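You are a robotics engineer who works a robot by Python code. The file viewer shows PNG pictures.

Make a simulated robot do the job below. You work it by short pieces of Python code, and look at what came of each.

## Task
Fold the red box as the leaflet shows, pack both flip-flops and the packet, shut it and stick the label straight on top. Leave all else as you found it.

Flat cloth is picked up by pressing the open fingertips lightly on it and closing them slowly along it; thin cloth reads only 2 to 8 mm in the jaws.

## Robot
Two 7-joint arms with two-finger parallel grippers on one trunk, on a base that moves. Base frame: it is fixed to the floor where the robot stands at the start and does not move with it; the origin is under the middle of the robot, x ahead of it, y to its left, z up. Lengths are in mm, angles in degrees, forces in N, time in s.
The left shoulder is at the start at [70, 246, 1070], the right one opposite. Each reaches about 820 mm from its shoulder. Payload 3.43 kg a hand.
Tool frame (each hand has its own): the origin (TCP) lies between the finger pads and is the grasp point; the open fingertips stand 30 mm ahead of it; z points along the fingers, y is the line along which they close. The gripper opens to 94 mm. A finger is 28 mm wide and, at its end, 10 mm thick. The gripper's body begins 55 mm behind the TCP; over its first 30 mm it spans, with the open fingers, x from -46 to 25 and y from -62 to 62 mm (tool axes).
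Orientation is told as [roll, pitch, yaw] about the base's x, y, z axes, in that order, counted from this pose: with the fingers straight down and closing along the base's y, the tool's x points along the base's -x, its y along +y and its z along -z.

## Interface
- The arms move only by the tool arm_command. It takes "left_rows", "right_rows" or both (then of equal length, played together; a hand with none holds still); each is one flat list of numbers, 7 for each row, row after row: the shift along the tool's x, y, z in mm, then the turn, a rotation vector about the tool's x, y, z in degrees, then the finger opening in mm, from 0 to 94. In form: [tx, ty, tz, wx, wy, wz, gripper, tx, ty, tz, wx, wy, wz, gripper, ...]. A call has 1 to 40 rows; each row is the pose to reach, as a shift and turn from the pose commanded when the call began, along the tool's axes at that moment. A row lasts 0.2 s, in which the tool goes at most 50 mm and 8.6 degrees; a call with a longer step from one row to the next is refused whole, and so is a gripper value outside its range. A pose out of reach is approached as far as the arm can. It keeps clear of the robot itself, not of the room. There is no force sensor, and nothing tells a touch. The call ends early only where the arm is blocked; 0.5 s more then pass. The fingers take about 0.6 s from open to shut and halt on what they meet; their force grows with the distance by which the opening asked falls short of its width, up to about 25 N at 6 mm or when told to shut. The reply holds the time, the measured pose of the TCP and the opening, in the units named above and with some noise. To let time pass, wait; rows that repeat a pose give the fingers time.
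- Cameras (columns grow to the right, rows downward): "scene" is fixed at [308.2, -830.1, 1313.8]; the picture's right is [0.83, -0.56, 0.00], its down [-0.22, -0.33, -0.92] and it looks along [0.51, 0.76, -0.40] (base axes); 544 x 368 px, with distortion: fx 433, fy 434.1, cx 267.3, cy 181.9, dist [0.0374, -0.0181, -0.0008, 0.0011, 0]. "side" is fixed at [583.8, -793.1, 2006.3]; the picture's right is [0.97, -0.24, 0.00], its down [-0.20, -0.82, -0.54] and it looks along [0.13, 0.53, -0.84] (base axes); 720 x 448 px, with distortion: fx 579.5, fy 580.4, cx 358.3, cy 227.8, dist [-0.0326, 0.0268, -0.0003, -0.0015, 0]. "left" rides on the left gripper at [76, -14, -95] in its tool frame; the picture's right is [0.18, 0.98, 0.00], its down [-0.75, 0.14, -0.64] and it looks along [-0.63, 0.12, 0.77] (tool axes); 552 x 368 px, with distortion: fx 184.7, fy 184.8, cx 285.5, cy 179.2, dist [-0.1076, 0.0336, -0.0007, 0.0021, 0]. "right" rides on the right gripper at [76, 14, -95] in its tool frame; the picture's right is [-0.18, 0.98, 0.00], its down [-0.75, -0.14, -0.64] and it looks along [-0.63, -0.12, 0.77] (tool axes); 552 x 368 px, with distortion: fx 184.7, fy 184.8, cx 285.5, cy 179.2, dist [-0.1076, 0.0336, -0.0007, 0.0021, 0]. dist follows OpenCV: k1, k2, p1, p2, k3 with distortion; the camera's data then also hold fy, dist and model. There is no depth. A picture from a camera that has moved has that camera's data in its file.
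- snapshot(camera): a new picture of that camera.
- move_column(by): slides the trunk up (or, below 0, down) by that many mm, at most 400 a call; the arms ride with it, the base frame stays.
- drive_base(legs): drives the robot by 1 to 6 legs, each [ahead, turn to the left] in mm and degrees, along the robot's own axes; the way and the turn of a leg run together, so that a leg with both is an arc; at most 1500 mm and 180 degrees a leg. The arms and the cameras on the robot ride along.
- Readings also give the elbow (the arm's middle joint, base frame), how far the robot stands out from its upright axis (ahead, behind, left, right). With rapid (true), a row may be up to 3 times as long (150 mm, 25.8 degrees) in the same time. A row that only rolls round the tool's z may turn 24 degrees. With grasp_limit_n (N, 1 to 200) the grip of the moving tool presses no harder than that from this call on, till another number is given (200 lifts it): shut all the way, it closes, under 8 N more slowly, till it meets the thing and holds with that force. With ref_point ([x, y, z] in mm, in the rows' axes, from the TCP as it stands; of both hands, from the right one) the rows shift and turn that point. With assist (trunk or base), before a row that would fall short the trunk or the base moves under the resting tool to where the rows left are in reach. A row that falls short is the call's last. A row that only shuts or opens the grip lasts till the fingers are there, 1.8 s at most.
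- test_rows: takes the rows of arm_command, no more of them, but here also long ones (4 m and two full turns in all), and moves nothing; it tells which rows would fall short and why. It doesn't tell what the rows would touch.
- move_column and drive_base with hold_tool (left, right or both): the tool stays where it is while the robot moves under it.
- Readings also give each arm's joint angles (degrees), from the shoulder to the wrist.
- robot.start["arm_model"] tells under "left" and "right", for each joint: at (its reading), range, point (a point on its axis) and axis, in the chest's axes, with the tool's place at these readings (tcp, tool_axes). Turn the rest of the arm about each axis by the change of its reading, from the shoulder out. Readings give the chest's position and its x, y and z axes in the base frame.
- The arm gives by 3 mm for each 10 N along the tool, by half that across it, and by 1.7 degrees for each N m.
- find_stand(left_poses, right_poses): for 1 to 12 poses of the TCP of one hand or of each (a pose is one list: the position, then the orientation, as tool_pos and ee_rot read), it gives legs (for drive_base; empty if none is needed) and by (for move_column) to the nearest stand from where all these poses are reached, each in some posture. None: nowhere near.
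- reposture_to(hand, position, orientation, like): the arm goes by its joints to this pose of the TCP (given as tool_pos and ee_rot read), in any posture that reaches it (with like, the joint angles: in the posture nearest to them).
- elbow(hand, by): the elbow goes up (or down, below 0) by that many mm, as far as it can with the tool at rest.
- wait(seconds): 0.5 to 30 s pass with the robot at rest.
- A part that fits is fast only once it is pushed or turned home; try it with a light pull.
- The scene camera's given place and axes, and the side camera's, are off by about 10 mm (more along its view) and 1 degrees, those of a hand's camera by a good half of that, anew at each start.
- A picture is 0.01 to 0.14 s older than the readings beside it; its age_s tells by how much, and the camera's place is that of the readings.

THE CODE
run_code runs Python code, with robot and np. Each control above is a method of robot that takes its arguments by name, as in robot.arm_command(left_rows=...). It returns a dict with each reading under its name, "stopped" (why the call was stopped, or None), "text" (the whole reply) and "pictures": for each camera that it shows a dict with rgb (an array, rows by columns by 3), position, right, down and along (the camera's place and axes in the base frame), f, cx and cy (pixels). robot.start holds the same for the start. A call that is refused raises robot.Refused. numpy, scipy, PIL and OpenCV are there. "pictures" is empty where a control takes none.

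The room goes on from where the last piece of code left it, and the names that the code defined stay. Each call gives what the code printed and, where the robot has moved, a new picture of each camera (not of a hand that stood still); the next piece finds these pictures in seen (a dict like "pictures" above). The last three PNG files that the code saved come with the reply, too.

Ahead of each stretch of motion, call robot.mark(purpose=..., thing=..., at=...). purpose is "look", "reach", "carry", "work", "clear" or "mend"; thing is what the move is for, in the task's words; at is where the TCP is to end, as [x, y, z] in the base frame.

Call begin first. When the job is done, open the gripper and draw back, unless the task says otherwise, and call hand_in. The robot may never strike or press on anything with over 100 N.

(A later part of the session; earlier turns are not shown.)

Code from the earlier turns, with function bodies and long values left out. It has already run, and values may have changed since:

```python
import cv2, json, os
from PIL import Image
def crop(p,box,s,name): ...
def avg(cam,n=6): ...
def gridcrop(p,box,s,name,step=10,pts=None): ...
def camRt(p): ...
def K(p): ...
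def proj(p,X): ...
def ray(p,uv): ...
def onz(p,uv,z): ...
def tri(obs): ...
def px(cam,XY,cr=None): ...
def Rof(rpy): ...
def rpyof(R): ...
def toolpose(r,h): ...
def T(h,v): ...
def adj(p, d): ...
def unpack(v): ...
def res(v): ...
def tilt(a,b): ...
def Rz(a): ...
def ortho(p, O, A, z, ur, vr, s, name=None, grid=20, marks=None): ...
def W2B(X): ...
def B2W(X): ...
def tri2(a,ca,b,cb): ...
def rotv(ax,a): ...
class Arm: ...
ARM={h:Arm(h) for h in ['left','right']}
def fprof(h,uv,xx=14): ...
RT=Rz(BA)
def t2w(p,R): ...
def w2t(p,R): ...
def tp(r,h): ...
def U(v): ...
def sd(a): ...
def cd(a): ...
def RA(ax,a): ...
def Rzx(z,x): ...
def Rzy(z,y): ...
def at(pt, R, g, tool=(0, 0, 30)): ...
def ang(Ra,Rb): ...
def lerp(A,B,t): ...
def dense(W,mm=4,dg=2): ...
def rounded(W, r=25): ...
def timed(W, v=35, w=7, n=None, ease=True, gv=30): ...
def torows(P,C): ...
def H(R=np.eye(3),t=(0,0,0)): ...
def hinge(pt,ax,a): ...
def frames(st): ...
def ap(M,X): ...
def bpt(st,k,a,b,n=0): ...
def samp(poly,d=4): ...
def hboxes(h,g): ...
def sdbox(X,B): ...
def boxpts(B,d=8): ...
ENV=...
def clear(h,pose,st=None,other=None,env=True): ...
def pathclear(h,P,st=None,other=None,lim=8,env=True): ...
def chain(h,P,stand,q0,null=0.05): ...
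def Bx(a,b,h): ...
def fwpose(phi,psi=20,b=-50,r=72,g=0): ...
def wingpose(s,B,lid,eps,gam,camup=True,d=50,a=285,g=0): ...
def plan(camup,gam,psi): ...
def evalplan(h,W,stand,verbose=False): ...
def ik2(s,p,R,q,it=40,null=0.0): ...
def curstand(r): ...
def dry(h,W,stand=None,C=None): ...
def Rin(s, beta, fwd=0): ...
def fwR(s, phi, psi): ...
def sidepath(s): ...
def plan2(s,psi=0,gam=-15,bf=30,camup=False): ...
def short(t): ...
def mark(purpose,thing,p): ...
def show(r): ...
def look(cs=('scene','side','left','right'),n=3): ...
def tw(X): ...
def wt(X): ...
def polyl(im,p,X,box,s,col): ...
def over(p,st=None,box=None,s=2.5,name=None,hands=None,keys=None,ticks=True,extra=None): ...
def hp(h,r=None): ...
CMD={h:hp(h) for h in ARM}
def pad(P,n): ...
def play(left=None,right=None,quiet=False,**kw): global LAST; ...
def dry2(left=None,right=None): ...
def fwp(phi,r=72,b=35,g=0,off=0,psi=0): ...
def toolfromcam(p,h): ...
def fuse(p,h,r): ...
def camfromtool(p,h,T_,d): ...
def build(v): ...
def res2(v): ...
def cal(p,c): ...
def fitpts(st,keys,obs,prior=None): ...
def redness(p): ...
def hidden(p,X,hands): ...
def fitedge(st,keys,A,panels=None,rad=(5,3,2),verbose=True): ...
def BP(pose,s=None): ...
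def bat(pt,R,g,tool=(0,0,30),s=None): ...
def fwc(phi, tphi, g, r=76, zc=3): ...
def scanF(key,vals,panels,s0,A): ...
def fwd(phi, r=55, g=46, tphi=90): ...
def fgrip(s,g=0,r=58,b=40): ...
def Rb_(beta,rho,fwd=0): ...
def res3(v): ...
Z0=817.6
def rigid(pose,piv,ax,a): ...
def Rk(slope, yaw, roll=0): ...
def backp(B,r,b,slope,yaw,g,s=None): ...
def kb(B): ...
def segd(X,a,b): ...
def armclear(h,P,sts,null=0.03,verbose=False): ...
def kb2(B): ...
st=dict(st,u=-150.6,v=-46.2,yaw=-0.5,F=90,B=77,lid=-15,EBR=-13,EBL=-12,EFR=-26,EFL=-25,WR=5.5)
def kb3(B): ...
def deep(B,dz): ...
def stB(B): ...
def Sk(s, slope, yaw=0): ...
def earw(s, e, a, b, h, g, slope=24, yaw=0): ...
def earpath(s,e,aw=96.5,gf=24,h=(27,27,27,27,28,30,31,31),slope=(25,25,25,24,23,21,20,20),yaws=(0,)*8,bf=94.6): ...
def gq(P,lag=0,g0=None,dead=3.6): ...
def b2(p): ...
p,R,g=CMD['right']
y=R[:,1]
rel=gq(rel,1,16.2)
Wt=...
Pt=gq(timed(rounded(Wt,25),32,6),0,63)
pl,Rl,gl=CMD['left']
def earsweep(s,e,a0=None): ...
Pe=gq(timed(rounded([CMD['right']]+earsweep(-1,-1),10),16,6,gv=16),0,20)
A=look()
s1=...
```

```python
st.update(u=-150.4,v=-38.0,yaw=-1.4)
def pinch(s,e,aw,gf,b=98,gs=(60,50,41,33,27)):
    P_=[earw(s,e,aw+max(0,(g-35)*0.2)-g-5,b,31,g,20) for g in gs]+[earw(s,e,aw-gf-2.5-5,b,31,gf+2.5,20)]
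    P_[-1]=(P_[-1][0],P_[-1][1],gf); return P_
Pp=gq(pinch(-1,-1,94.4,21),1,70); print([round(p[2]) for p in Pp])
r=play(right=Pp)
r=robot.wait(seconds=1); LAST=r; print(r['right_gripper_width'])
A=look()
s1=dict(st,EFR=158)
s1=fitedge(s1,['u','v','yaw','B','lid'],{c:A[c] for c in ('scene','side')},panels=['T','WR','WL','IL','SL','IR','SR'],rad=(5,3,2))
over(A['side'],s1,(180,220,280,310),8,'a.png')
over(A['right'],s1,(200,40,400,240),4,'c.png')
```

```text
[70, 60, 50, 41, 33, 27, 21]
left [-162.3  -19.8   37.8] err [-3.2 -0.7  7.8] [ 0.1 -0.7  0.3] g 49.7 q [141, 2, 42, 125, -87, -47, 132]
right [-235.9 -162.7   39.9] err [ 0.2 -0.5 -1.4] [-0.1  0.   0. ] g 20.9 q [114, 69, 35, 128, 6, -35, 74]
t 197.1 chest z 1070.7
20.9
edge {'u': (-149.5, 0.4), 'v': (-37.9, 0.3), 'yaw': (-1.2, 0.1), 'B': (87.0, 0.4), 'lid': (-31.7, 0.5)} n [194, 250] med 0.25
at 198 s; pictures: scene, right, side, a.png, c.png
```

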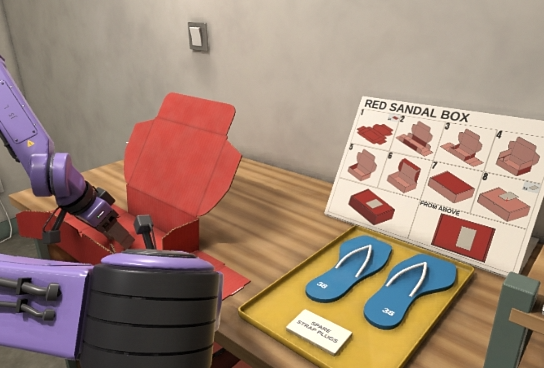

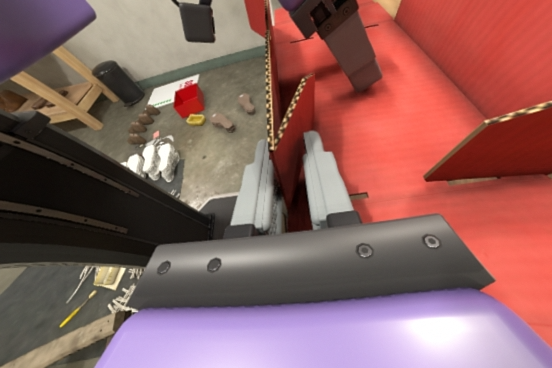

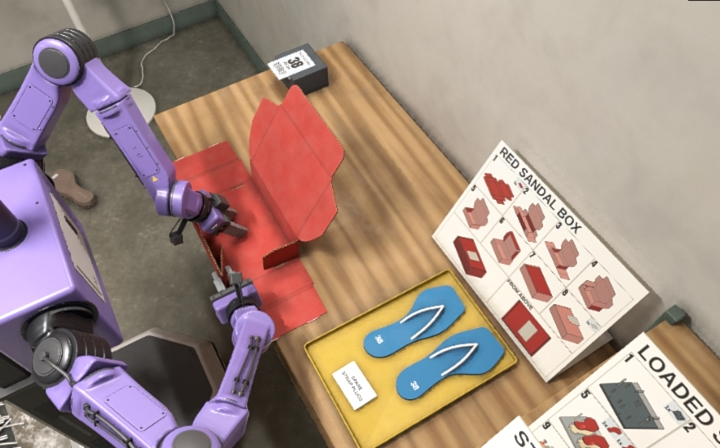

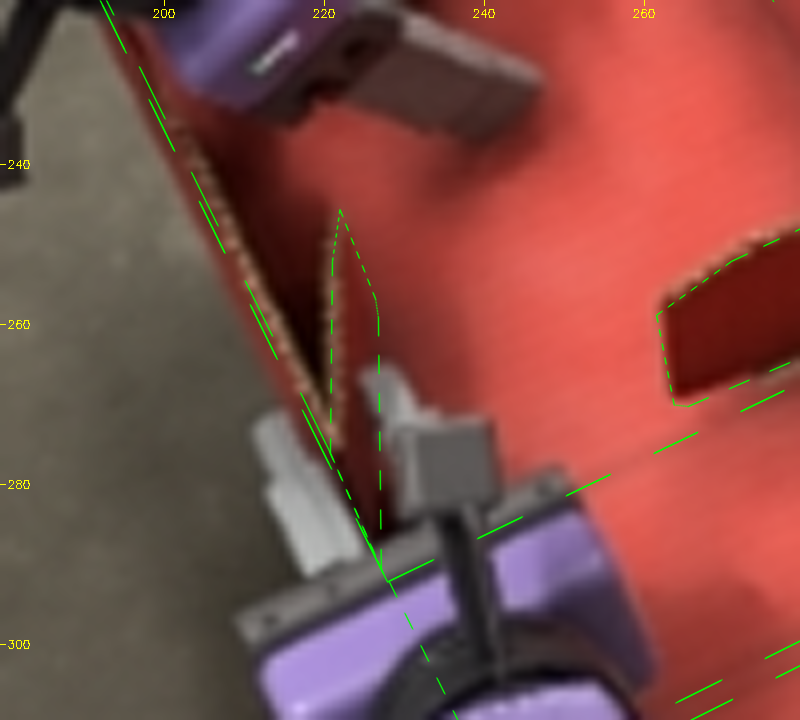

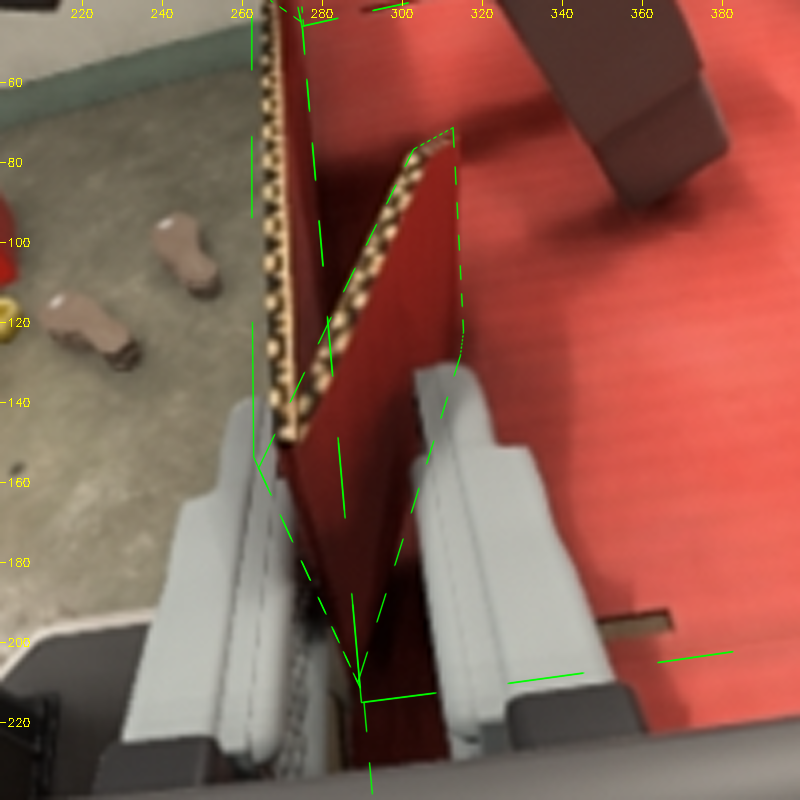

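```python
r=robot.wait(seconds=6); LAST=r
st.update(u=-149.5,v=-38.0,yaw=-1.2)
from scipy.optimize import minimize
def chain2(q):
    a=np.cumsum(q); P_=[np.array([0,1.2])]
    for L_,x in zip((76,7,73),a): P_.append(P_[-1]+L_*np.array([cd(x),sd(x)]))
    return np.array(P_),a
def tax(be): return np.array([-sd(be),-cd(be)]),np.array([-cd(be),sd(be)])   # z, y(toward inner finger) in (w,h)
def key1(S,phi,d,be,g):
    P_,a=chain2((S,phi/2,phi/2)); e=np.array([cd(a[2]),sd(a[2])]); n=np.array([e[1],-e[0]]); z,y=tax(be)
    c=P_[2]+d*e+3.4*n; t=float(np.clip(0.5-(y@n)*3,0,1))*10
    return np.r_[c-y*(g/2+t),be,g]       # tip-line centre (w,h), beta, g
def key2(S,phi,d,r_):
    P_,a=chain2((S,phi/2,phi/2)); e=np.array([cd(a[2]),sd(a[2])]); n=np.array([e[1],-e[0]]); es=np.array([cd(S),sd(S)]); ns=np.array([es[1],-es[0]])
    c=P_[2]+d*e+3.4*n; o=P_[0]+r_*es+3.4*ns; v=c-o; be=np.degrees(np.arctan2(v[1],-v[0]))
    return np.r_[(c+o)/2,be,np.linalg.norm(v)]
def rects(k):
    z,y=tax(k[2]); out=[]
    for sg in (1,-1):
        for (l0,l1,t) in ((0,20,10),(20,85,17)):
            out.append((k[:2]-z*(l0+l1)/2+sg*y*(k[3]/2+t/2),z,y,(l1-l0)/2,t/2))
    out.append((k[:2]-z*100,z,y,15,62)); return out
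def contacts(q,k):
    P_,a=chain2(q); out=[]
    for j,(c,z,y,hz,hy) in enumerate(rects(k)):
        for i in (0,2):
            e=np.array([cd(a[i]),sd(a[i])]); n=np.array([e[1],-e[0]]); L_=(76,7,73)[i]
            for sy in (1,-1):
                x=c+z*hz+y*hy*sy; s_=(x-P_[i])@e; dd=(x-P_[i])@n
                out.append((dd-3.4 if (0<s_<L_ and dd>-4) else 9,s_))
        for i in (1,2,3):
            x=P_[i]-c; lz,ly=x@z,x@y; dz,dy=abs(lz)-hz,abs(ly)-hy
            dd=np.hypot(max(dz,0),max(dy,0))+min(max(dz,dy),0); out.append((dd-3.4,lz if dy>dz else ly))
    return np.array(out)
def sim(KK,kk=(6,6,6),mu=0.6,every=1):
    q=np.zeros(3); pl=np.zeros(3); kk=np.array(kk,float); Cp=contacts(q,KK[0]); N=np.zeros(len(Cp)); log=[]
    for k in KK:
        def E(x):
            C=contacts(x,k); e=np.sum(0.5*kk*(x-pl)**2)*np.pi/180+0.5*3*np.sum(np.minimum(C[:,0],0)**2)+mu*np.sum(N*np.sqrt((C[:,1]-Cp[:,1])**2+0.01))
            return e+2*max(x[0]-91,0)**2+2*min(x[0],0)**2+2*max(x[1]+x[2]-183,0)**2
        q=minimize(E,q,method='Nelder-Mead',options=dict(xatol=0.03,fatol=1e-3,initial_simplex=np.vstack([q,q+np.eye(3)*0.7]))).x
        pl=np.maximum(pl,0.47*(q-8)); Cp=contacts(q,k); N=-3*np.minimum(Cp[:,0],0)
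        P_,a=chain2(q); z,y=tax(k[2]); t=k[:2]+y*(k[3]/2+5); d=(t-P_[2])@np.array([cd(a[2]),sd(a[2])])
        log.append(np.r_[q,d,N[:14].sum(),N[14:28].sum()])
    return np.array(log)
KF_=np.array([[128,-30,74,0],key1(10,5,44,74,0),key1(22,12,43,74,8),key1(36,21,42,74,28),key1(50,31,41,74,50),key1(63,42,40,74,62),key2(76,53,40,52),key2(86,68,41,52),key2(90,90,42,50),key2(90,115,43,46),key2(90,140,46,36),key2(90,160,52,25),key2(90,174,56,20)])
print(np.round(KF_,1))
def dens(KF,n=10): return np.vstack([np.linspace(a,b,n,endpoint=False) for a,b in zip(KF[:-1],KF[1:])]+[KF[-1:]])
import time; t0=time.time()
for kk,mu in (((6,6,6),0.6),((6,6,6),0.1),((6,3,3),0.3),((4,8,8),0.3)):
    L_=sim(dens(KF_,10),kk,mu); print(kk,mu,round(time.time()-t0)); print(np.round(L_[::10],1))
```

```text
[[128.  -30.   74.    0. ]
 [127.8  14.4  74.    0. ]
 [118.1  40.7  74.    8. ]
 [ 98.6  61.3  74.   28. ]
 [ 71.2  72.1  74.   50. ]
 [ 38.2  80.3  74.   62. ]
 [  5.1  82.9  71.4  67.7]
 [-13.3  78.5  51.6  65.4]
 [-21.8  68.4  34.3  61. ]
 [-21.5  56.5  20.6  53.1]
 [-17.7  41.9  12.5  43.2]
 [-12.2  28.5   8.2  31.6]
 [ -6.4  21.7   3.   19.7]]
(6, 6, 6) 0.6 6
[[ 0.   0.   0.  43.6  0.   0. ]
 [10.9  4.8  4.3 42.9  0.4  0. ]
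 [21.4  7.1  6.4 41.5  0.6  0. ]
 [37.2  9.6  7.7 38.5  1.1  0. ]
 [50.8 15.7 12.3 36.1  1.4  0. ]
 [65.3 20.  15.8 37.8  1.7  0. ]
 [80.7 22.8 17.6 40.7  2.1  0. ]
 [89.8 32.8 26.2 41.2  2.9  0. ]
 [91.2 47.8 38.8 44.4  3.6  0. ]
 [89.6 61.4 51.4 46.8  4.3  0.9]
 [87.7 73.8 63.7 50.7  4.7  4.3]
 [85.5 82.9 74.  56.4  4.7  8. ]
 [87.2 89.5 81.9 57.5  4.9  7.7]]
(6, 6, 6) 0.1 14
[[ 0.   0.   0.  43.6  0.   0. ]
 [10.8  4.9  4.4 42.9  0.4  0. ]
 [21.3  7.3  6.5 41.5  0.7  0. ]
 [36.7 10.3  8.1 38.6  1.2  0. ]
 [50.4 16.2 12.8 36.3  1.6  0. ]
 [62.2 23.7 19.4 40.1  2.1  0. ]
 [75.5 28.8 23.8 45.2  2.4  1.3]
 [85.6 36.5 30.5 45.9  2.9  1. ]
 [89.2 47.7 41.3 47.2  3.6  2. ]
 [88.3 60.  53.5 48.8  4.3  4.1]
 [86.  71.4 66.1 52.9  4.7  7.6]
 [84.9 80.2 76.6 57.2  4.8 10.2]
 [87.1 86.8 84.6 57.8  5.1  8.5]]
(6, 3, 3) 0.3 22
[[ 0.   0.   0.  43.6  0.   0. ]
 [ 8.2  7.9  7.1 43.   0.3  0. ]
 [17.3 13.5 10.3 42.4  0.6  0. ]
 [27.4 22.5 18.6 43.1  0.9  0. ]
 [32.1 35.6 30.8 52.9  1.1  0. ]
 [49.1 37.3 31.9 53.8  1.2  1. ]
 [74.6 29.8 25.4 46.1  1.   3.9]
 [84.8 37.4 31.6 46.8  1.4  3.1]
 [88.6 48.7 41.6 47.9  1.8  3.7]
 [88.  61.1 53.4 49.   2.1  4.8]
 [86.2 72.7 65.6 52.4  2.3  7.2]
 [85.1 81.7 76.  56.7  2.4  9.3]
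 [87.2 88.3 84.  57.5  2.5  7.7]]
(4, 8, 8) 0.3 30
[[ 0.   0.   0.  43.6  0.   0. ]
 [12.8  2.7  2.4 43.2  0.3  0. ]
 [24.1  4.1  3.7 41.3  0.5  0. ]
 [40.2  5.   4.2 38.2  0.8  0. ]
 [56.8  6.4  5.4 34.4  1.1  0. ]
 [73.4  8.1  6.8 34.1  1.4  0. ]
 [88.6 10.7  8.1 36.4  1.6  0. ]
 [91.9 30.3 23.8 39.2  3.9  0. ]
 [91.7 46.6 38.7 43.8  5.   0. ]
 [91.2 60.  51.5 45.   6.1  0. ]
 [88.3 72.3 64.7 50.3  6.5  3.2]
 [85.8 81.2 75.3 56.4  6.4  6.9]
 [87.4 87.7 83.2 57.7  6.7  6.7]]
at 204 s; pictures: scene, side
```

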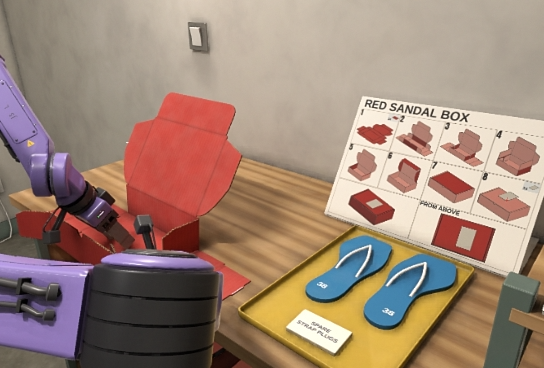

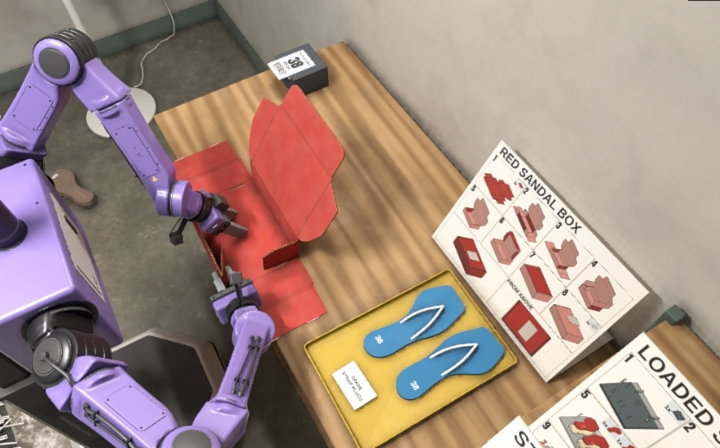

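```python
def key3(S,phi,d,be=0):
    k=key1(S,phi,d,be,0); wi=k[0]; g=3.4-wi; return np.array([(3.4+wi)/2,k[1],be,g])
KF_=np.array([[128,-30,74,0],key1(10,5,44,74,0),key1(22,12,43,74,8),key1(36,21,42,74,28),key1(50,31,41,74,50),key1(63,42,40,74,62),key2(76,53,40,52),key2(86,68,41,53),key2(90,90,42,54),key2(90,115,45,54),key3(90,138,48),key3(90,158,54),key3(90,174,58)])
print(np.round(KF_[-6:],1))
def k3d(s,k,a,psi=0):
    R=Rz(s*psi)@Rin(s,k[2]); return bat((a,s*(137+k[0]),k[1]),R,float(k[3]))
AA=[-68,-68,-62,-48,-32,-20,-14,-12,-12,-12,-12,-12,-12]; PSI=[33,33,27,16,6,0,0,0,0,0,0,0,0]
def rollW(s): return [k3d(s,k,a,ps) for k,a,ps in zip(KF_,AA,PSI)]
p,R,g=CMD['right']; y=R[:,1]
rel=gq([(p+y*(gg-21)/2,R,gg) for gg in (26,33,41,50,60)],1,21)
Wt=[rel[-1],earw(-1,-1,34,140,36,62,22),bat((-70,-215,52),lerp((p,Sk(-1,22),0),(p,Rz(-33)@Rin(-1,70),0),0.35)[1],30),k3d(-1,[160,30,72,0],-80,33),k3d(-1,[182,-12,74,0],-80,33),k3d(-1,[172,-30,74,0],-76,33)]
Pt=gq(timed(rounded(Wt,25),32,7),0,60); print(len(Pt))
Wroll=rollW(-1)
Proll=timed(rounded([Pt[-1]]+Wroll,8),14,5,gv=10); print(len(Proll))
print(dry2(None,rel+Pt)); 
print(dry('right',rel+Pt+Proll[::3][:14]+[Proll[-1]],C=CMD['right']))
sE=dict(st,EFR=91)
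pathclear('right',Pt,sE,other=hp('left'),lim=15)
pathclear('right',Proll,None,other=hp('left'),lim=25)
Q=armclear('right',rel+Pt+Proll,sE); print(np.round(Q[::3]).astype(int))
```

```text
[[-13.2  79.   51.   64.6]
 [-21.8  70.4  31.1  58.8]
 [-22.4  60.1  10.8  52.5]
 [-18.9  46.3   0.   44.6]
 [-13.4  29.7   0.   33.7]
 [ -6.5  20.2   0.   19.8]]
17
36
every row is in reach
every row is in reach
right 17 clear: tip+/EFR -5.8@0, fin+/EFR -2.0@0, tip-/F 4.2@0, fin-/F 4.2@0, tip-/EFR 4.2@0, fin-/EFR 4.2@0, tip+/IR 11.0@14, tip-/IR 11.7@14
right 36 clear: tip+/table 7.9@3, tip-/table 9.5@4, body/otherhand 13.3@32, body/table 15.5@9, body/tray 20.0@11, fin+/table 21.6@3, fin-/table 24.0@4
right forearm gap [57, 57, 57, 57, 57, 57, 63, 81, 99, 113, 126, 137, 144, 150, 154, 159, 163, 169, 174, 179, 184, 180, 174, 168, 155, 142, 133, 137, 141, 144, 145, 145, 143, 142, 139, 136, 131, 126, 121, 117, 115, 121, 133, 146, 147, 144, 142, 140, 140, 141, 142, 145, 147, 149, 149, 142, 131, 125, 122] ik err 0.0
[[114  69  36 128   7 -35  74]
 [113  68  38 125   9 -37  74]
 [115  69  36 125   7 -39  77]
 [137  92  22 128 -22 -51  91]
 [133 112  33 131 -38 -62  88]
 [129 125  37 133 -44 -64  69]
 [128 136  39 132 -43 -66  45]
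 [130 140  32 121 -37 -67  21]
 [129 136  27 123 -38 -59  16]
 [126 131  27 128 -39 -51  16]
 [124 125  34 130 -34 -52  20]
 [133 111  30 125 -22 -58  19]
 [142  80  13 117  12 -58  -5]
 [130  68  25 114  21 -58 -10]
 [134  59  25 117  16 -48  -5]
 [143  46  22 120  10 -41   6]
 [149  30  21 120   7 -39  16]
 [153  14  21 118   5 -41  28]
 [154   0  23 115   3 -46  39]
 [150  -3  22 114  -2 -44  42]]
at 204 s; pictures: scene, side
```

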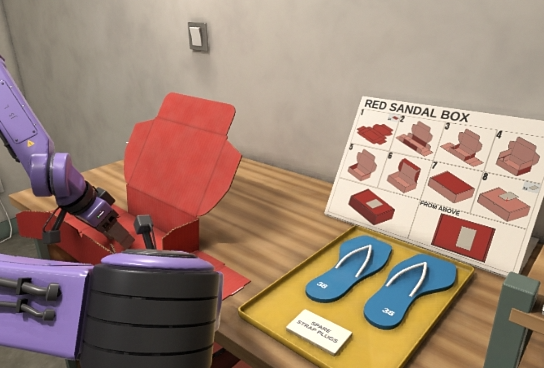

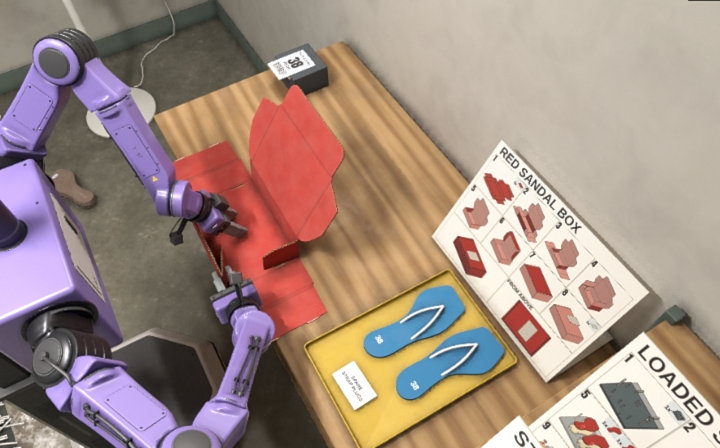

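```python
Q=armclear('right',(rel+Pt+Proll)[:45:1],sE,verbose=False)
stand=curstand(LAST); Rc=Rz(stand[2]); c=np.array([stand[0],stand[1],stand[3]-Z0])
for i in range(6,45,2):
    J=ARM['right'].fk(Q[i])[2]@Rc.T+c; print(i,np.round(Q[i]).astype(int),np.round(J[3]),np.round(J[5]))
print([ (j['range']) for j in robot.start['arm_model']['right']['joints']] if 'joints' in robot.start['arm_model']['right'] else robot.start['arm_model']['right'])
print({k:v for k,v in LAST.items() if 'elbow' in k or 'stand' in k})
Image.fromarray(cv2.resize(robot.start['pictures']['right']['rgb'],None,fx=1.6,fy=1.6)).save('a.png')
```

```text
right forearm gap [57, 57, 57, 57, 57, 57, 63, 81, 99, 113, 126, 137, 144, 150, 154, 159, 163, 169, 174, 179, 184, 180, 174, 168, 155, 142, 133, 137, 141, 144, 145, 145, 143, 142, 139, 136, 131, 126, 121, 117, 115, 121, 133, 146, 147] ik err 0.0
6 [115  69  36 125   7 -39  77] [-420. -564.  282.] [-223. -354.  110.]
8 [132  83  24 127 -11 -46  86] [-485. -583.  264.] [-238. -399.  130.]
10 [137 101  26 129 -31 -57  94] [-548. -583.  203.] [-256. -427.  145.]
12 [133 112  33 131 -38 -62  88] [-590. -570.  172.] [-277. -448.  148.]
14 [130 121  36 133 -42 -63  76] [-624. -552.  149.] [-300. -464.  140.]
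16 [129 129  38 133 -44 -65  62] [-653. -530.  130.] [-321. -479.  128.]
18 [128 136  39 132 -43 -66  45] [-677. -507.  114.] [-341. -496.  110.]
20 [129 141  35 125 -38 -68  26] [-687. -489.  100.] [-354. -523.   63.]
22 [130 139  30 120 -37 -65  18] [-679. -495.  100.] [-351. -520.   31.]
24 [129 136  27 123 -38 -59  16] [-674. -505.  108.] [-347. -500.   31.]
26 [128 133  24 126 -40 -52  15] [-666. -515.  116.] [-342. -477.   37.]
28 [124 130  30 130 -38 -50  17] [-667. -524.  133.] [-342. -476.   65.]
30 [124 125  34 130 -34 -52  20] [-652. -540.  148.] [-326. -478.   91.]
32 [129 116  33 127 -27 -56  21] [-611. -561.  163.] [-290. -477.  112.]
34 [138 104  24 122 -15 -59  16] [-556. -580.  193.] [-247. -468.  126.]
36 [142  80  13 117  12 -58  -5] [-481. -582.  280.] [-208. -451.  134.]
38 [132  70  23 114  20 -59  -9] [-439. -568.  305.] [-182. -428.  140.]
40 [129  66  27 115  22 -55 -10] [-418. -557.  316.] [-173. -399.  149.]
42 [134  59  25 117  16 -48  -5] [-405. -542.  345.] [-170. -370.  178.]
44 [141  51  22 119  11 -43   2] [-395. -517.  385.] [-168. -342.  209.]
{'at': [167.72, 15.86, 35.07, 130.31, -9.73, -60.07, 66.02], 'range': [[-66.0, 170.0], [-23.0, 147.0], [-147.0, 147.0], [2.0, 144.0], [-164.0, 164.0], [-164.0, 164.0], [-172.0, 172.0]], 'point': [[69.9, -177.1, 0.1], [69.9, -246.3, 0.1], [87.6, -270.1, 81.7], [153.8, -309.1, 271.6], [228.3, -240.6, 225.7], [342.7, -104.5, 83.8], [342.7, -104.5, 28.8]], 'axis': [[0.0, -1.0, 0.0], [0.9771, 0.0, -0.2126], [0.2046, -0.2733, 0.9399], [-0.5138, 0.7873, 0.3407], [0.503, 0.5983, -0.6238], [0.7919, -0.3509, -0.4998], [0.0006, 0.0003, -1.0]], 'slides': [False, False, False, False, False, False, False], 'tcp': [342.8, -104.5, -106.2], 'tool_axes': [[-1.0, -0.0011, -0.0006], [-0.0011, 1.0, 0.0003], [0.0006, 0.0003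, -1.0]]}
{'left_elbow': [247.9, 177.6, 1280.4], 'right_elbow': [371.3, -558.9, 1097.1], 'stands out': [461.0, 272.0, 314.0, 588.0]}
at 204 s; pictures: a.png
```

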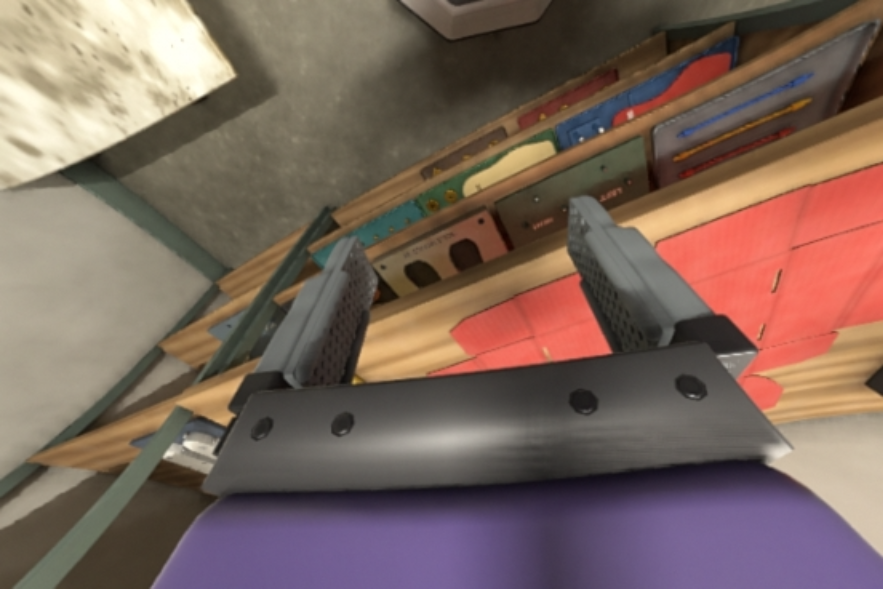

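```python
p0=robot.start['pictures']['right']
pc=look(('right',),1)['right']
# camera of the earlier picture (front-ear start): same mounting, other tool pose
pn,Rn=tp(LAST,'right'); po=np.array([-312.1,-257.8,38.4]); Ro=Rz(1.8)@Sk(-1,25)
Rw=RT@Ro@Rn.T@RT.T
pe=dict(pc); pe['position']=tw(po)+Rw@(np.array(pc['position'])-tw(pn))
for k in ('right','down','along'): pe[k]=Rw@np.array(pc[k])
for z in (300,450,600,750,850):
    X=wt(onz(p0,np.array([(148,48),(100,0),(0,118)],float),z)); Y=wt(onz(pe,np.array([(2,301),(60,307),(125,317)],float),z))
    print(z,np.round(X[:,:2]).tolist(),np.round(Y[:,:2]).tolist())
```

```text
300 [[-583.0, -533.0], [-722.0, -555.0], [-704.0, -1325.0]] [[-1570.0, -386.0], [-1313.0, -431.0], [-1015.0, -473.0]]
450 [[-543.0, -444.0], [-655.0, -462.0], [-640.0, -1079.0]] [[-1280.0, -367.0], [-1082.0, -402.0], [-852.0, -435.0]]
600 [[-503.0, -356.0], [-587.0, -369.0], [-576.0, -834.0]] [[-991.0, -349.0], [-851.0, -374.0], [-689.0, -397.0]]
750 [[-463.0, -267.0], [-520.0, -277.0], [-513.0, -589.0]] [[-701.0, -331.0], [-620.0, -345.0], [-526.0, -358.0]]
850 [[-437.0, -208.0], [-475.0, -215.0], [-470.0, -425.0]] [[-508.0, -318.0], [-466.0, -326.0], [-417.0, -333.0]]
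at 204 s; pictures: none, as the robot has not moved
```

```python
mark('reach','red box side wall',Pt[-1][0])
r=play(right=rel+Pt)
A=look()
s1=dict(st,EFR=90,F=90)
s1=fitedge(s1,['u','v','yaw','B','lid'],{c:A[c] for c in ('scene','side')},panels=['T','WR','WL','IL','SL','IR','SR'],rad=(5,3,2))
over(A['side'],s1,(160,170,360,380),4,'a.png')
over(A['scene'],s1,(40,180,280,350),4,'b.png',hands=[hp('right')])
over(A['right'],s1,None,1.8,'c.png')
```

```text
left [-162.4  -20.1   37.8] err [-3.2 -1.   7.8] [ 0.  -0.6  0.2] g 49.8 q [141, 2, 42, 125, -87, -47, 132]
right [-250.8 -368.6  -21.7] err [-2.6  0.6  0. ] [-0.3 -0.2  0.1] g 0.0 q [127, 135, 30, 121, -34, -61, 14]
t 209.2 chest z 1070.6
edge {'u': (-149.6, 0.4), 'v': (-38.0, 0.3), 'yaw': (-1.1, 0.1), 'B': (86.9, 0.4), 'lid': (-31.5, 0.5)} n [228, 271] med 0.26
at 209 s; pictures: scene, right, side, a.png, b.png, c.png
```

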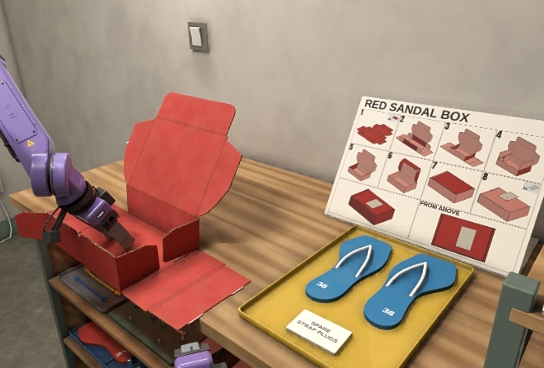

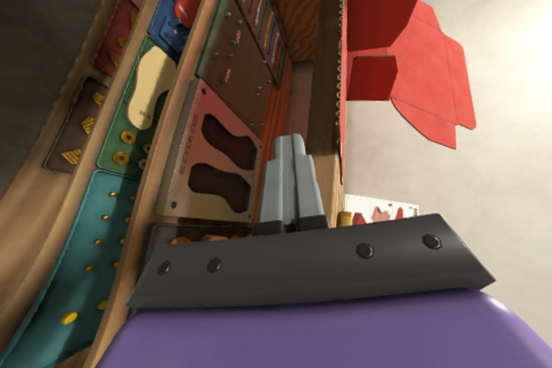

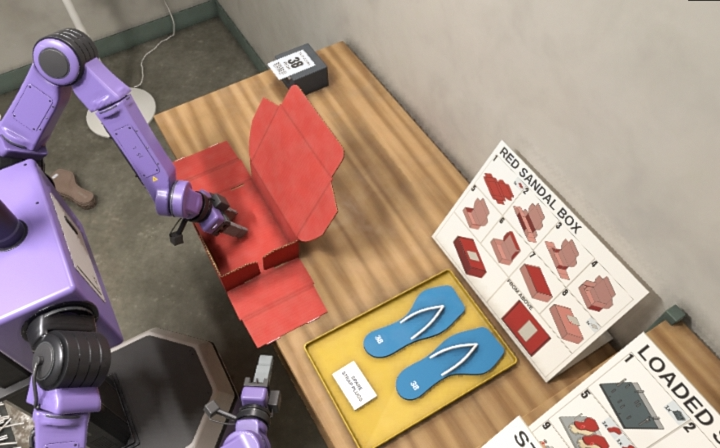

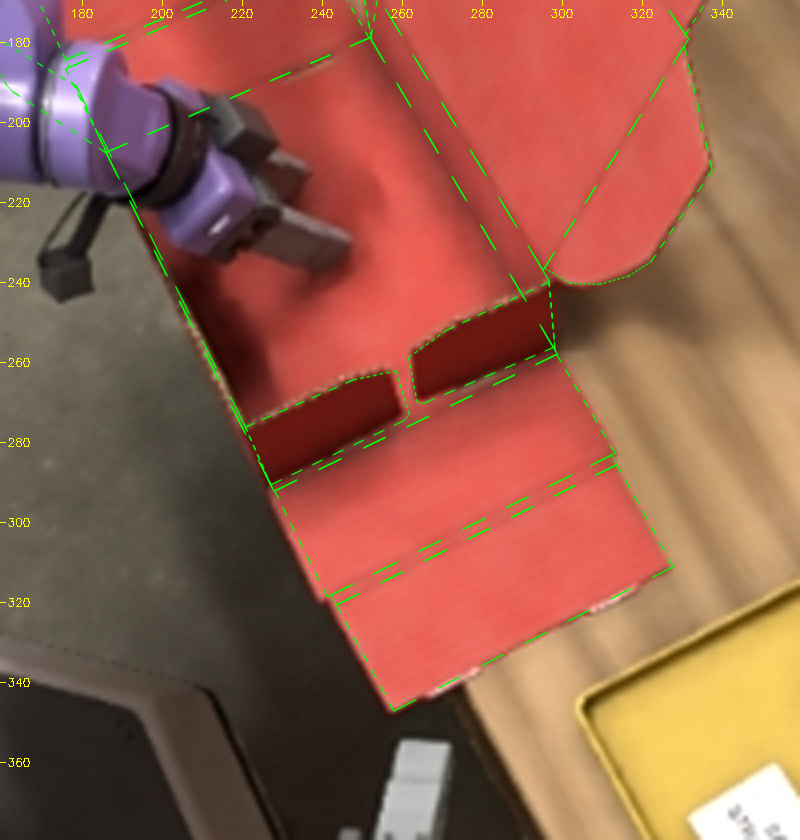

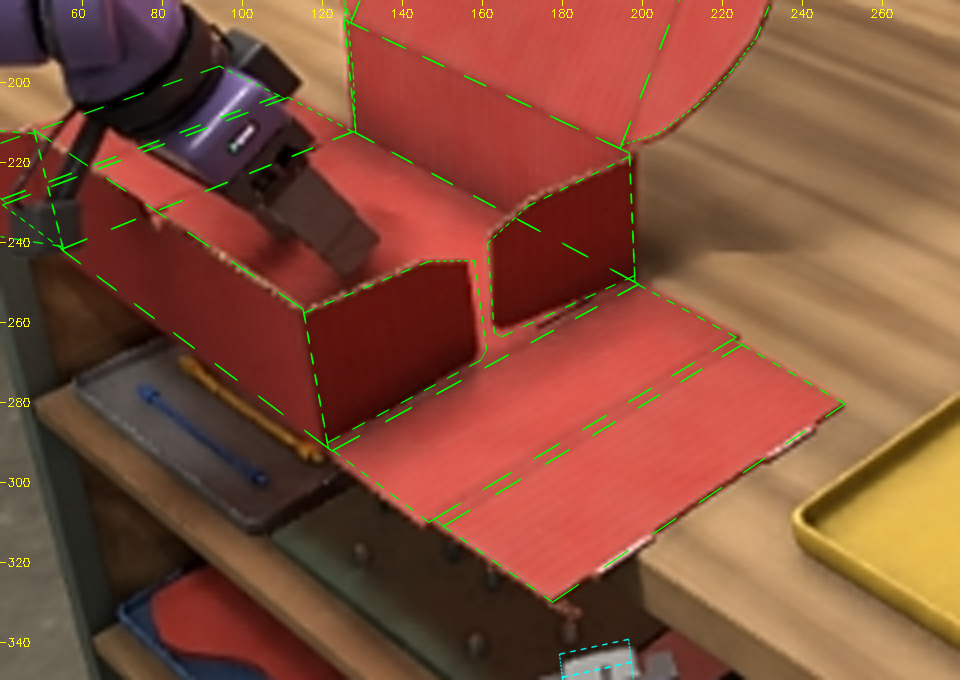

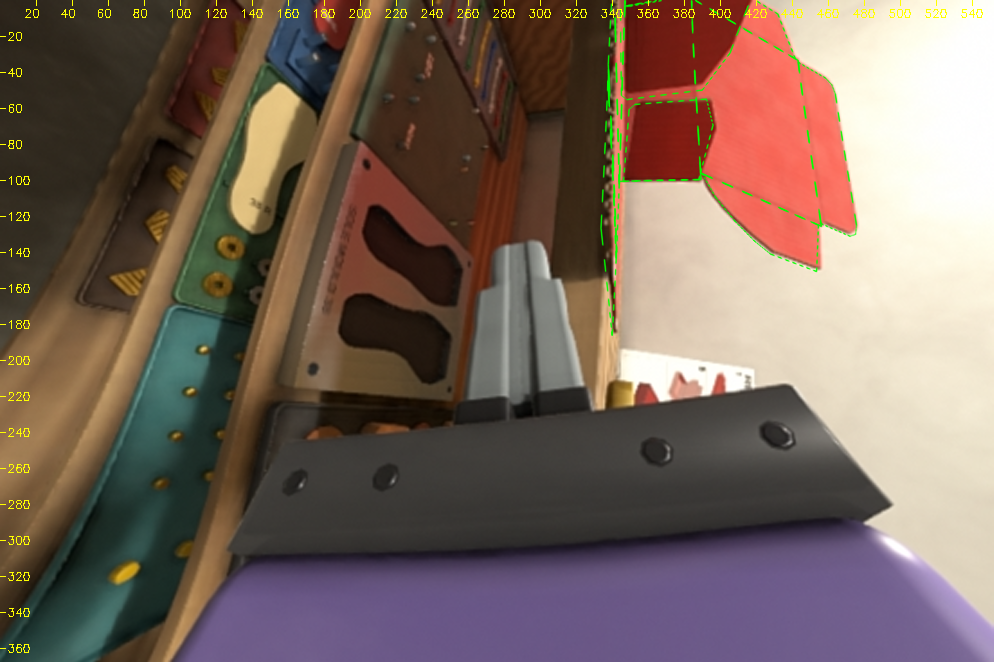

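```python
st.update(EFR=90,F=90,EBR=91)
Wroll=rollW(-1)
Pa=gq(timed(rounded([CMD['right']]+Wroll[:9],8),14,5,gv=10),1,0); print(len(Pa),[round(p[2]) for p in Pa])
mark('work','red box side wall',Pa[-1][0])
r=play(right=Pa)
A=look()
s1=dict(st,SR=90,PR=46,IR=44)
s1=fitedge(s1,['u','v','yaw','B','lid'],{c:A[c] for c in ('scene','side')},panels=['T','WR','WL','IL','SL'],rad=(5,3,2))
over(A['side'],s1,(160,170,360,380),4,'a.png')
over(A['scene'],s1,(40,160,280,330),4,'b.png',hands=[hp('right')])
over(A['right'],s1,None,1.8,'c.png')
```

```text
29 [0, 0, 0, 0, 0, 0, 0, 4, 4, 9, 17, 25, 34, 42, 50, 55, 63, 63, 67, 67, 67, 63, 63, 63, 63, 59, 59, 59, 59]
left [-162.4  -20.1   37.8] err [-3.2 -1.   7.8] [ 0.  -0.7  0.2] g 49.8 q [141, 1, 42, 125, -87, -47, 132]
right [-166.1 -168.4   95.6] err [-1.9 -0.  -0.5] [ 0.  -0.2 -0.4] g 58.8 q [151, 23, 18, 120, 14, -39, 13]
t 215.2 chest z 1071.6
edge {'u': (-150.6, 0.7), 'v': (-37.7, 0.4), 'yaw': (-1.2, 0.1), 'B': (86.2, 0.6), 'lid': (-31.0, 0.7)} n [128, 201] med 0.25
at 215 s; pictures: scene, right, side, a.png, b.png, c.png
```

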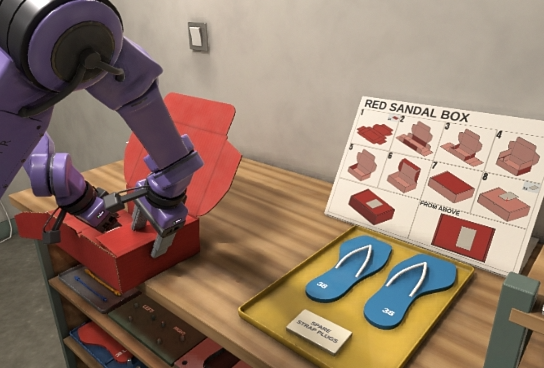

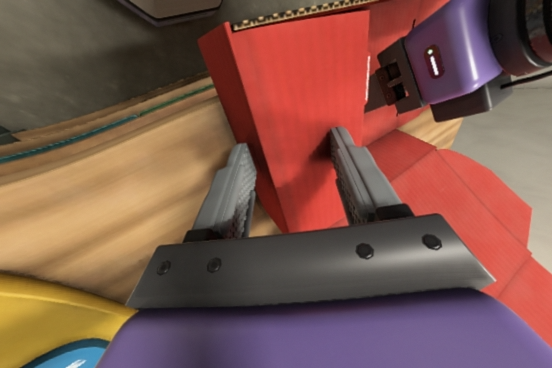

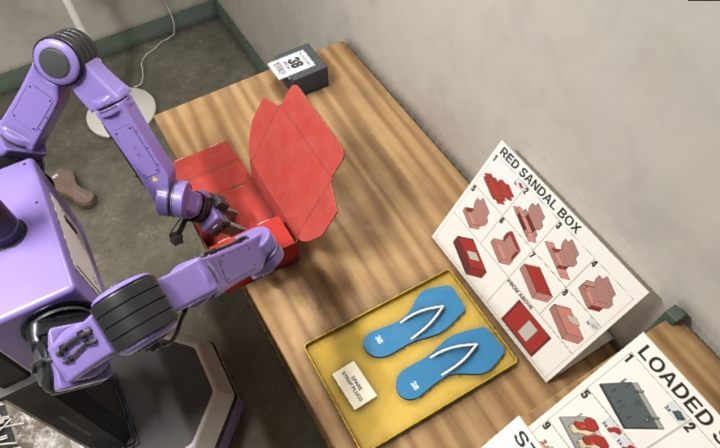

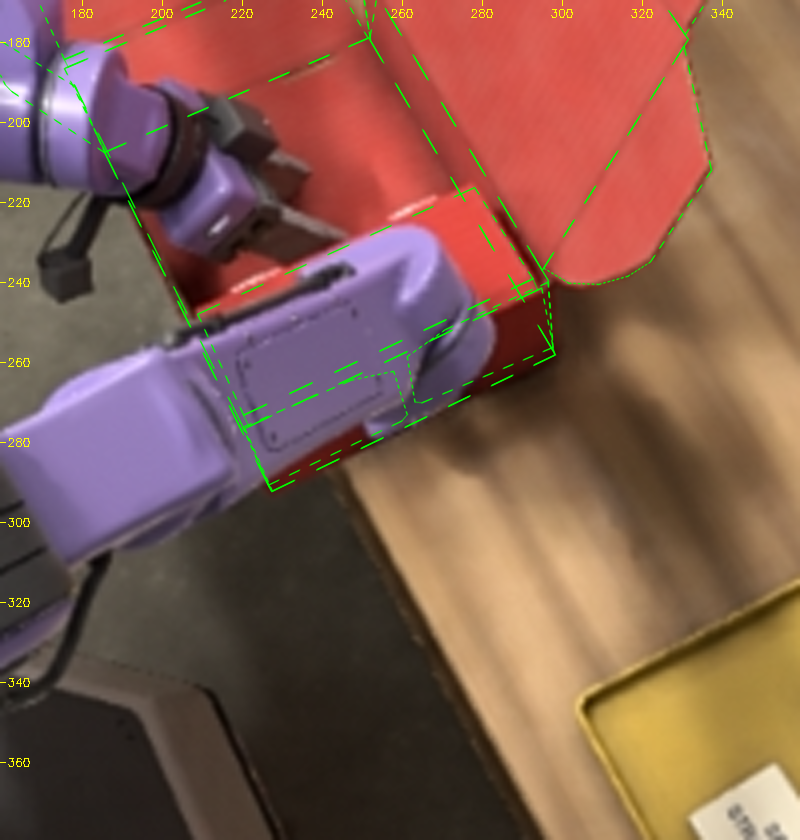

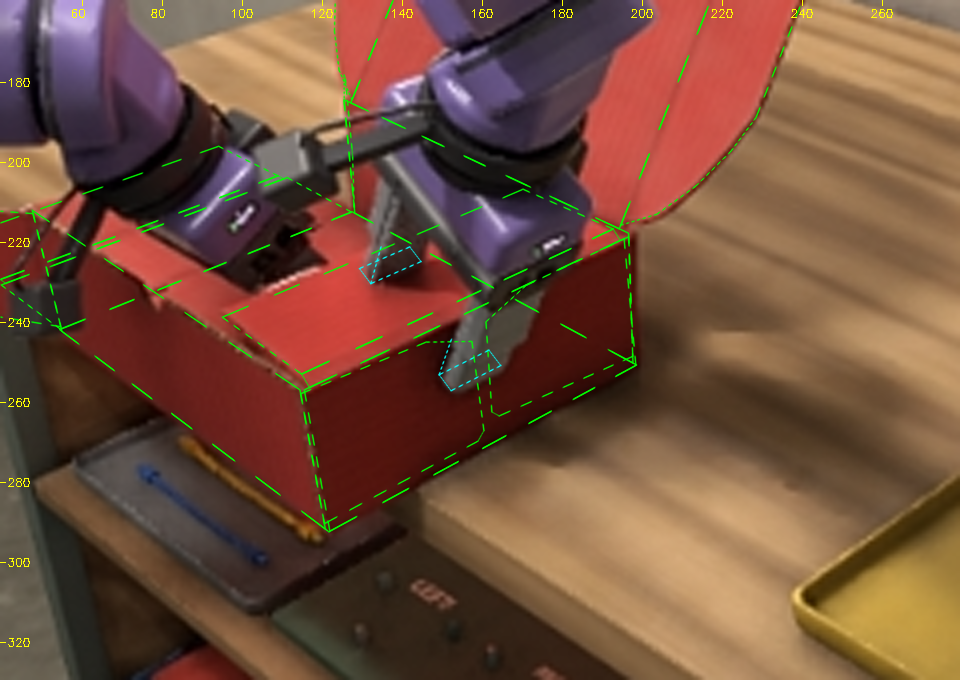

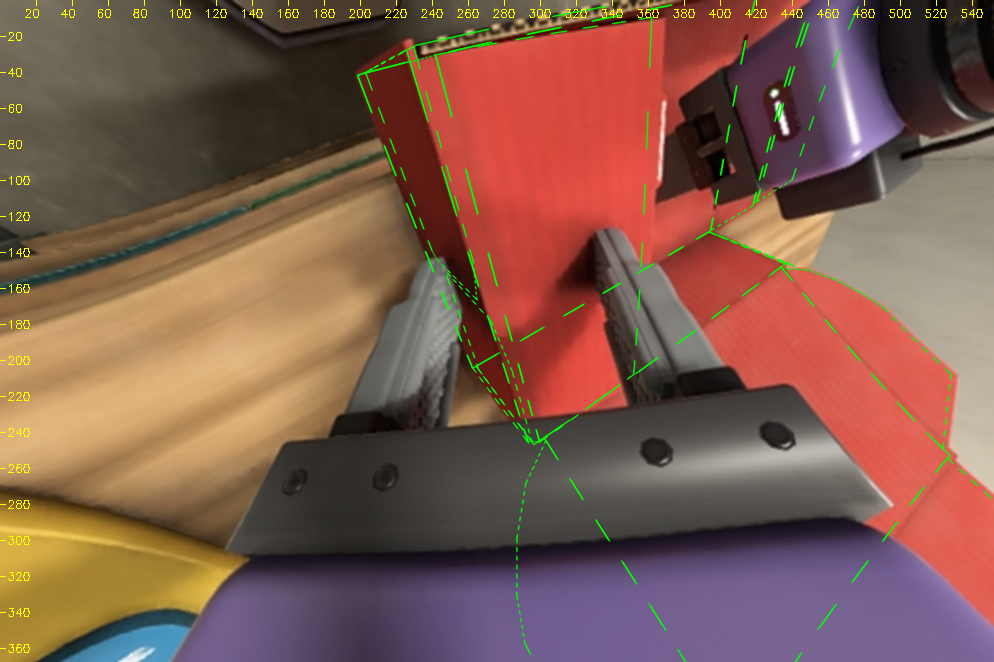

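```python
gridcrop(A['right'],(190,0,390,70),5,'a.png')
gridcrop(A['scene'],(70,215,140,275),12,'b.png')
Pb=gq(timed(rounded([CMD['right']]+Wroll[9:],6),8,4,gv=6),1,59); print(len(Pb),[round(p[2]) for p in Pb]); print(dry2(None,Pb))
pathclear('right',Pb,dict(st,SR=90,PR=90,IR=90),other=hp('left'),lim=15)
```

```text
15 [59, 59, 59, 59, 52, 52, 52, 47, 47, 42, 37, 32, 26, 20, 20]
every row is in reach
right 15 clear: tip-/SR 2.3@4, fin-/SR 2.4@14, fin-/PR 2.4@14, tip-/PR 4.1@7, tip-/EFR 4.9@4, fin-/EFR 5.4@14, tip-/EBR 7.3@14, fin-/EBR 8.1@14, fin+/PR 8.4@13, tip+/IR 8.4@13, fin+/IR 8.4@13, tip-/IR 8.9@4, fin-/IR 9.4@14, tip+/EBR 11.1@13, fin+/EBR 11.7@14, tip+/EFR 12.4@13, fin+/EFR 12.4@13, body/otherhand 12.6@8
at 215 s; pictures: scene, side, a.png, b.png
```

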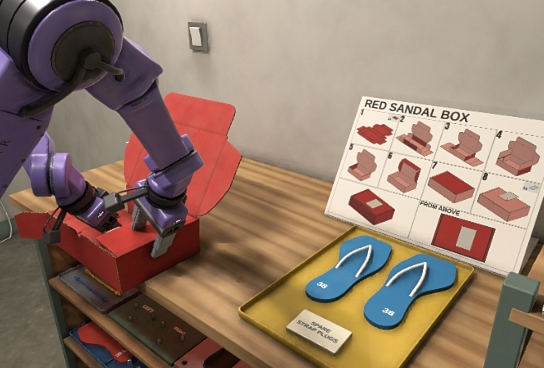

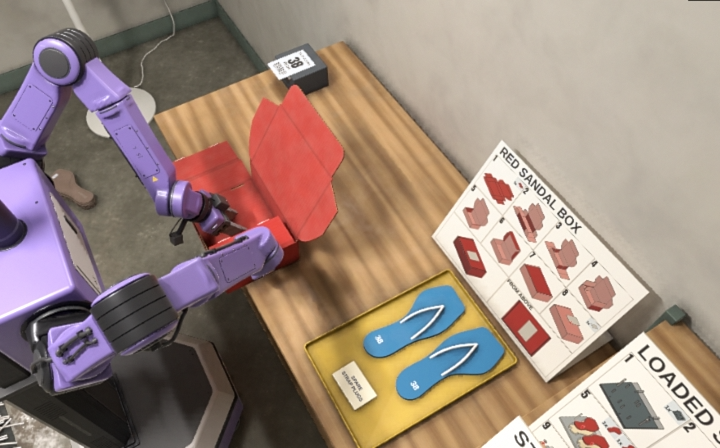

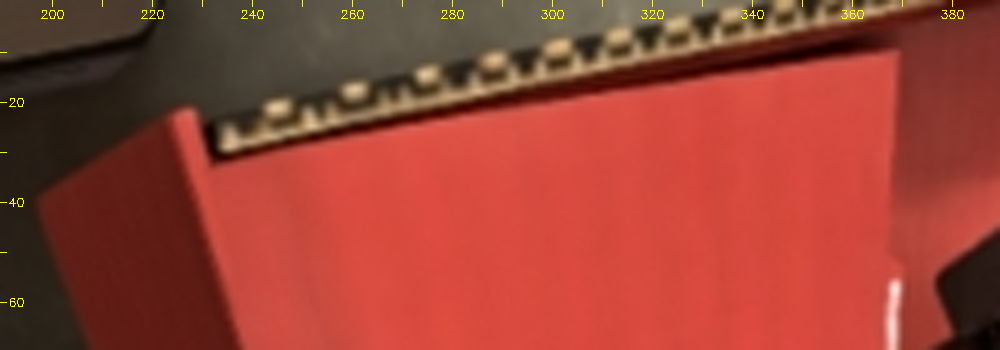

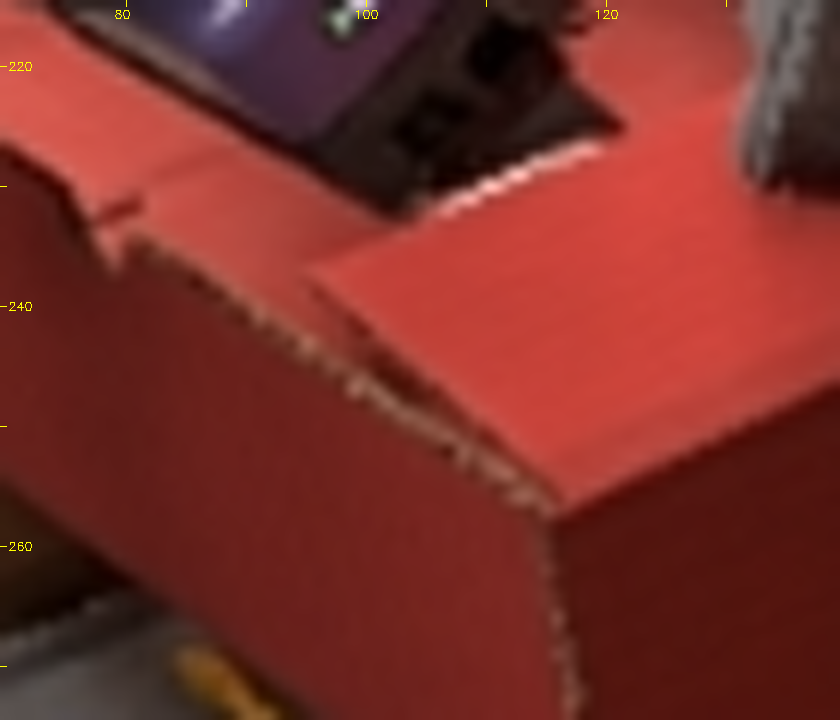

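```python
mark('work','red box inner wall',Pb[-1][0])
r=play(right=Pb)
print(r['text'][:600])
A=look()
s1=dict(st,SR=90,PR=88,IR=86)
s1=fitedge(s1,['u','v','yaw','B','lid'],{c:A[c] for c in ('scene','side')},panels=['T','WR','WL','IL','SL'],rad=(5,3,2))
over(A['scene'],None,(40,160,280,330),4,'b.png')
over(A['right'],s1,(150,0,450,250),3.3,'c.png',keys=['base','SR','PR','IR','F'])
over(A['right'],None,(150,0,450,250),3.3,'d.png')
```

```text
left [-162.6  -20.    37.8] err [-3.4 -1.   7.8] [ 0.1 -0.9  0.3] g 49.8 q [140, 1, 41, 124, -88, -47, 133]
right [-165.5 -165.2   56.4] err [-1.3  3.   6.2] [ 1.2 -0.3  0. ] g 25.7 q [153, -9, 18, 114, 11, -42, 31]
t 218.7 chest z 1073.1
time_s: 218.7
left_tool_pos: [457.0, 37.7, 855.4]
left_ee_rot: [0.1, -30.9, 17.5]
left_gripper_width: 49.8
left_joint angles: [140.4, 1.0, 41.4, 124.4, -87.7, -47.1, 132.7]
left_elbow: [250.2, 177.9, 1279.7]
right_tool_pos: [496.9, -101.9, 874.0]
right_ee_rot: [1.2, -0.3, 15.9]
right_gripper_width: 25.7
right_joint angles: [152.6, -8.8, 18.3, 114.4, 11.4, -42.5, 30.7]
right_elbow: [322.7, -239.8, 1310.2]
right joints allow a turn about the tool's z of: [30.0, -270.0]
trunk travel left (down, up): [-650.0, 190.0]
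robot x, y, heading: [53.9, -117.0, 15.7]
stands out: [490.0, 272.0, 315.0, 309.0]
edge {'u': (-150.3, 0.7), 'v': (-37.7, 0.4), 'yaw': (-1.1, 0.1), 'B': (87.8, 0.6), 'lid': (-31.4, 0.7)} n [119, 205] med 0.25
at 219 s; pictures: scene, right, side, b.png, c.png, d.png
```

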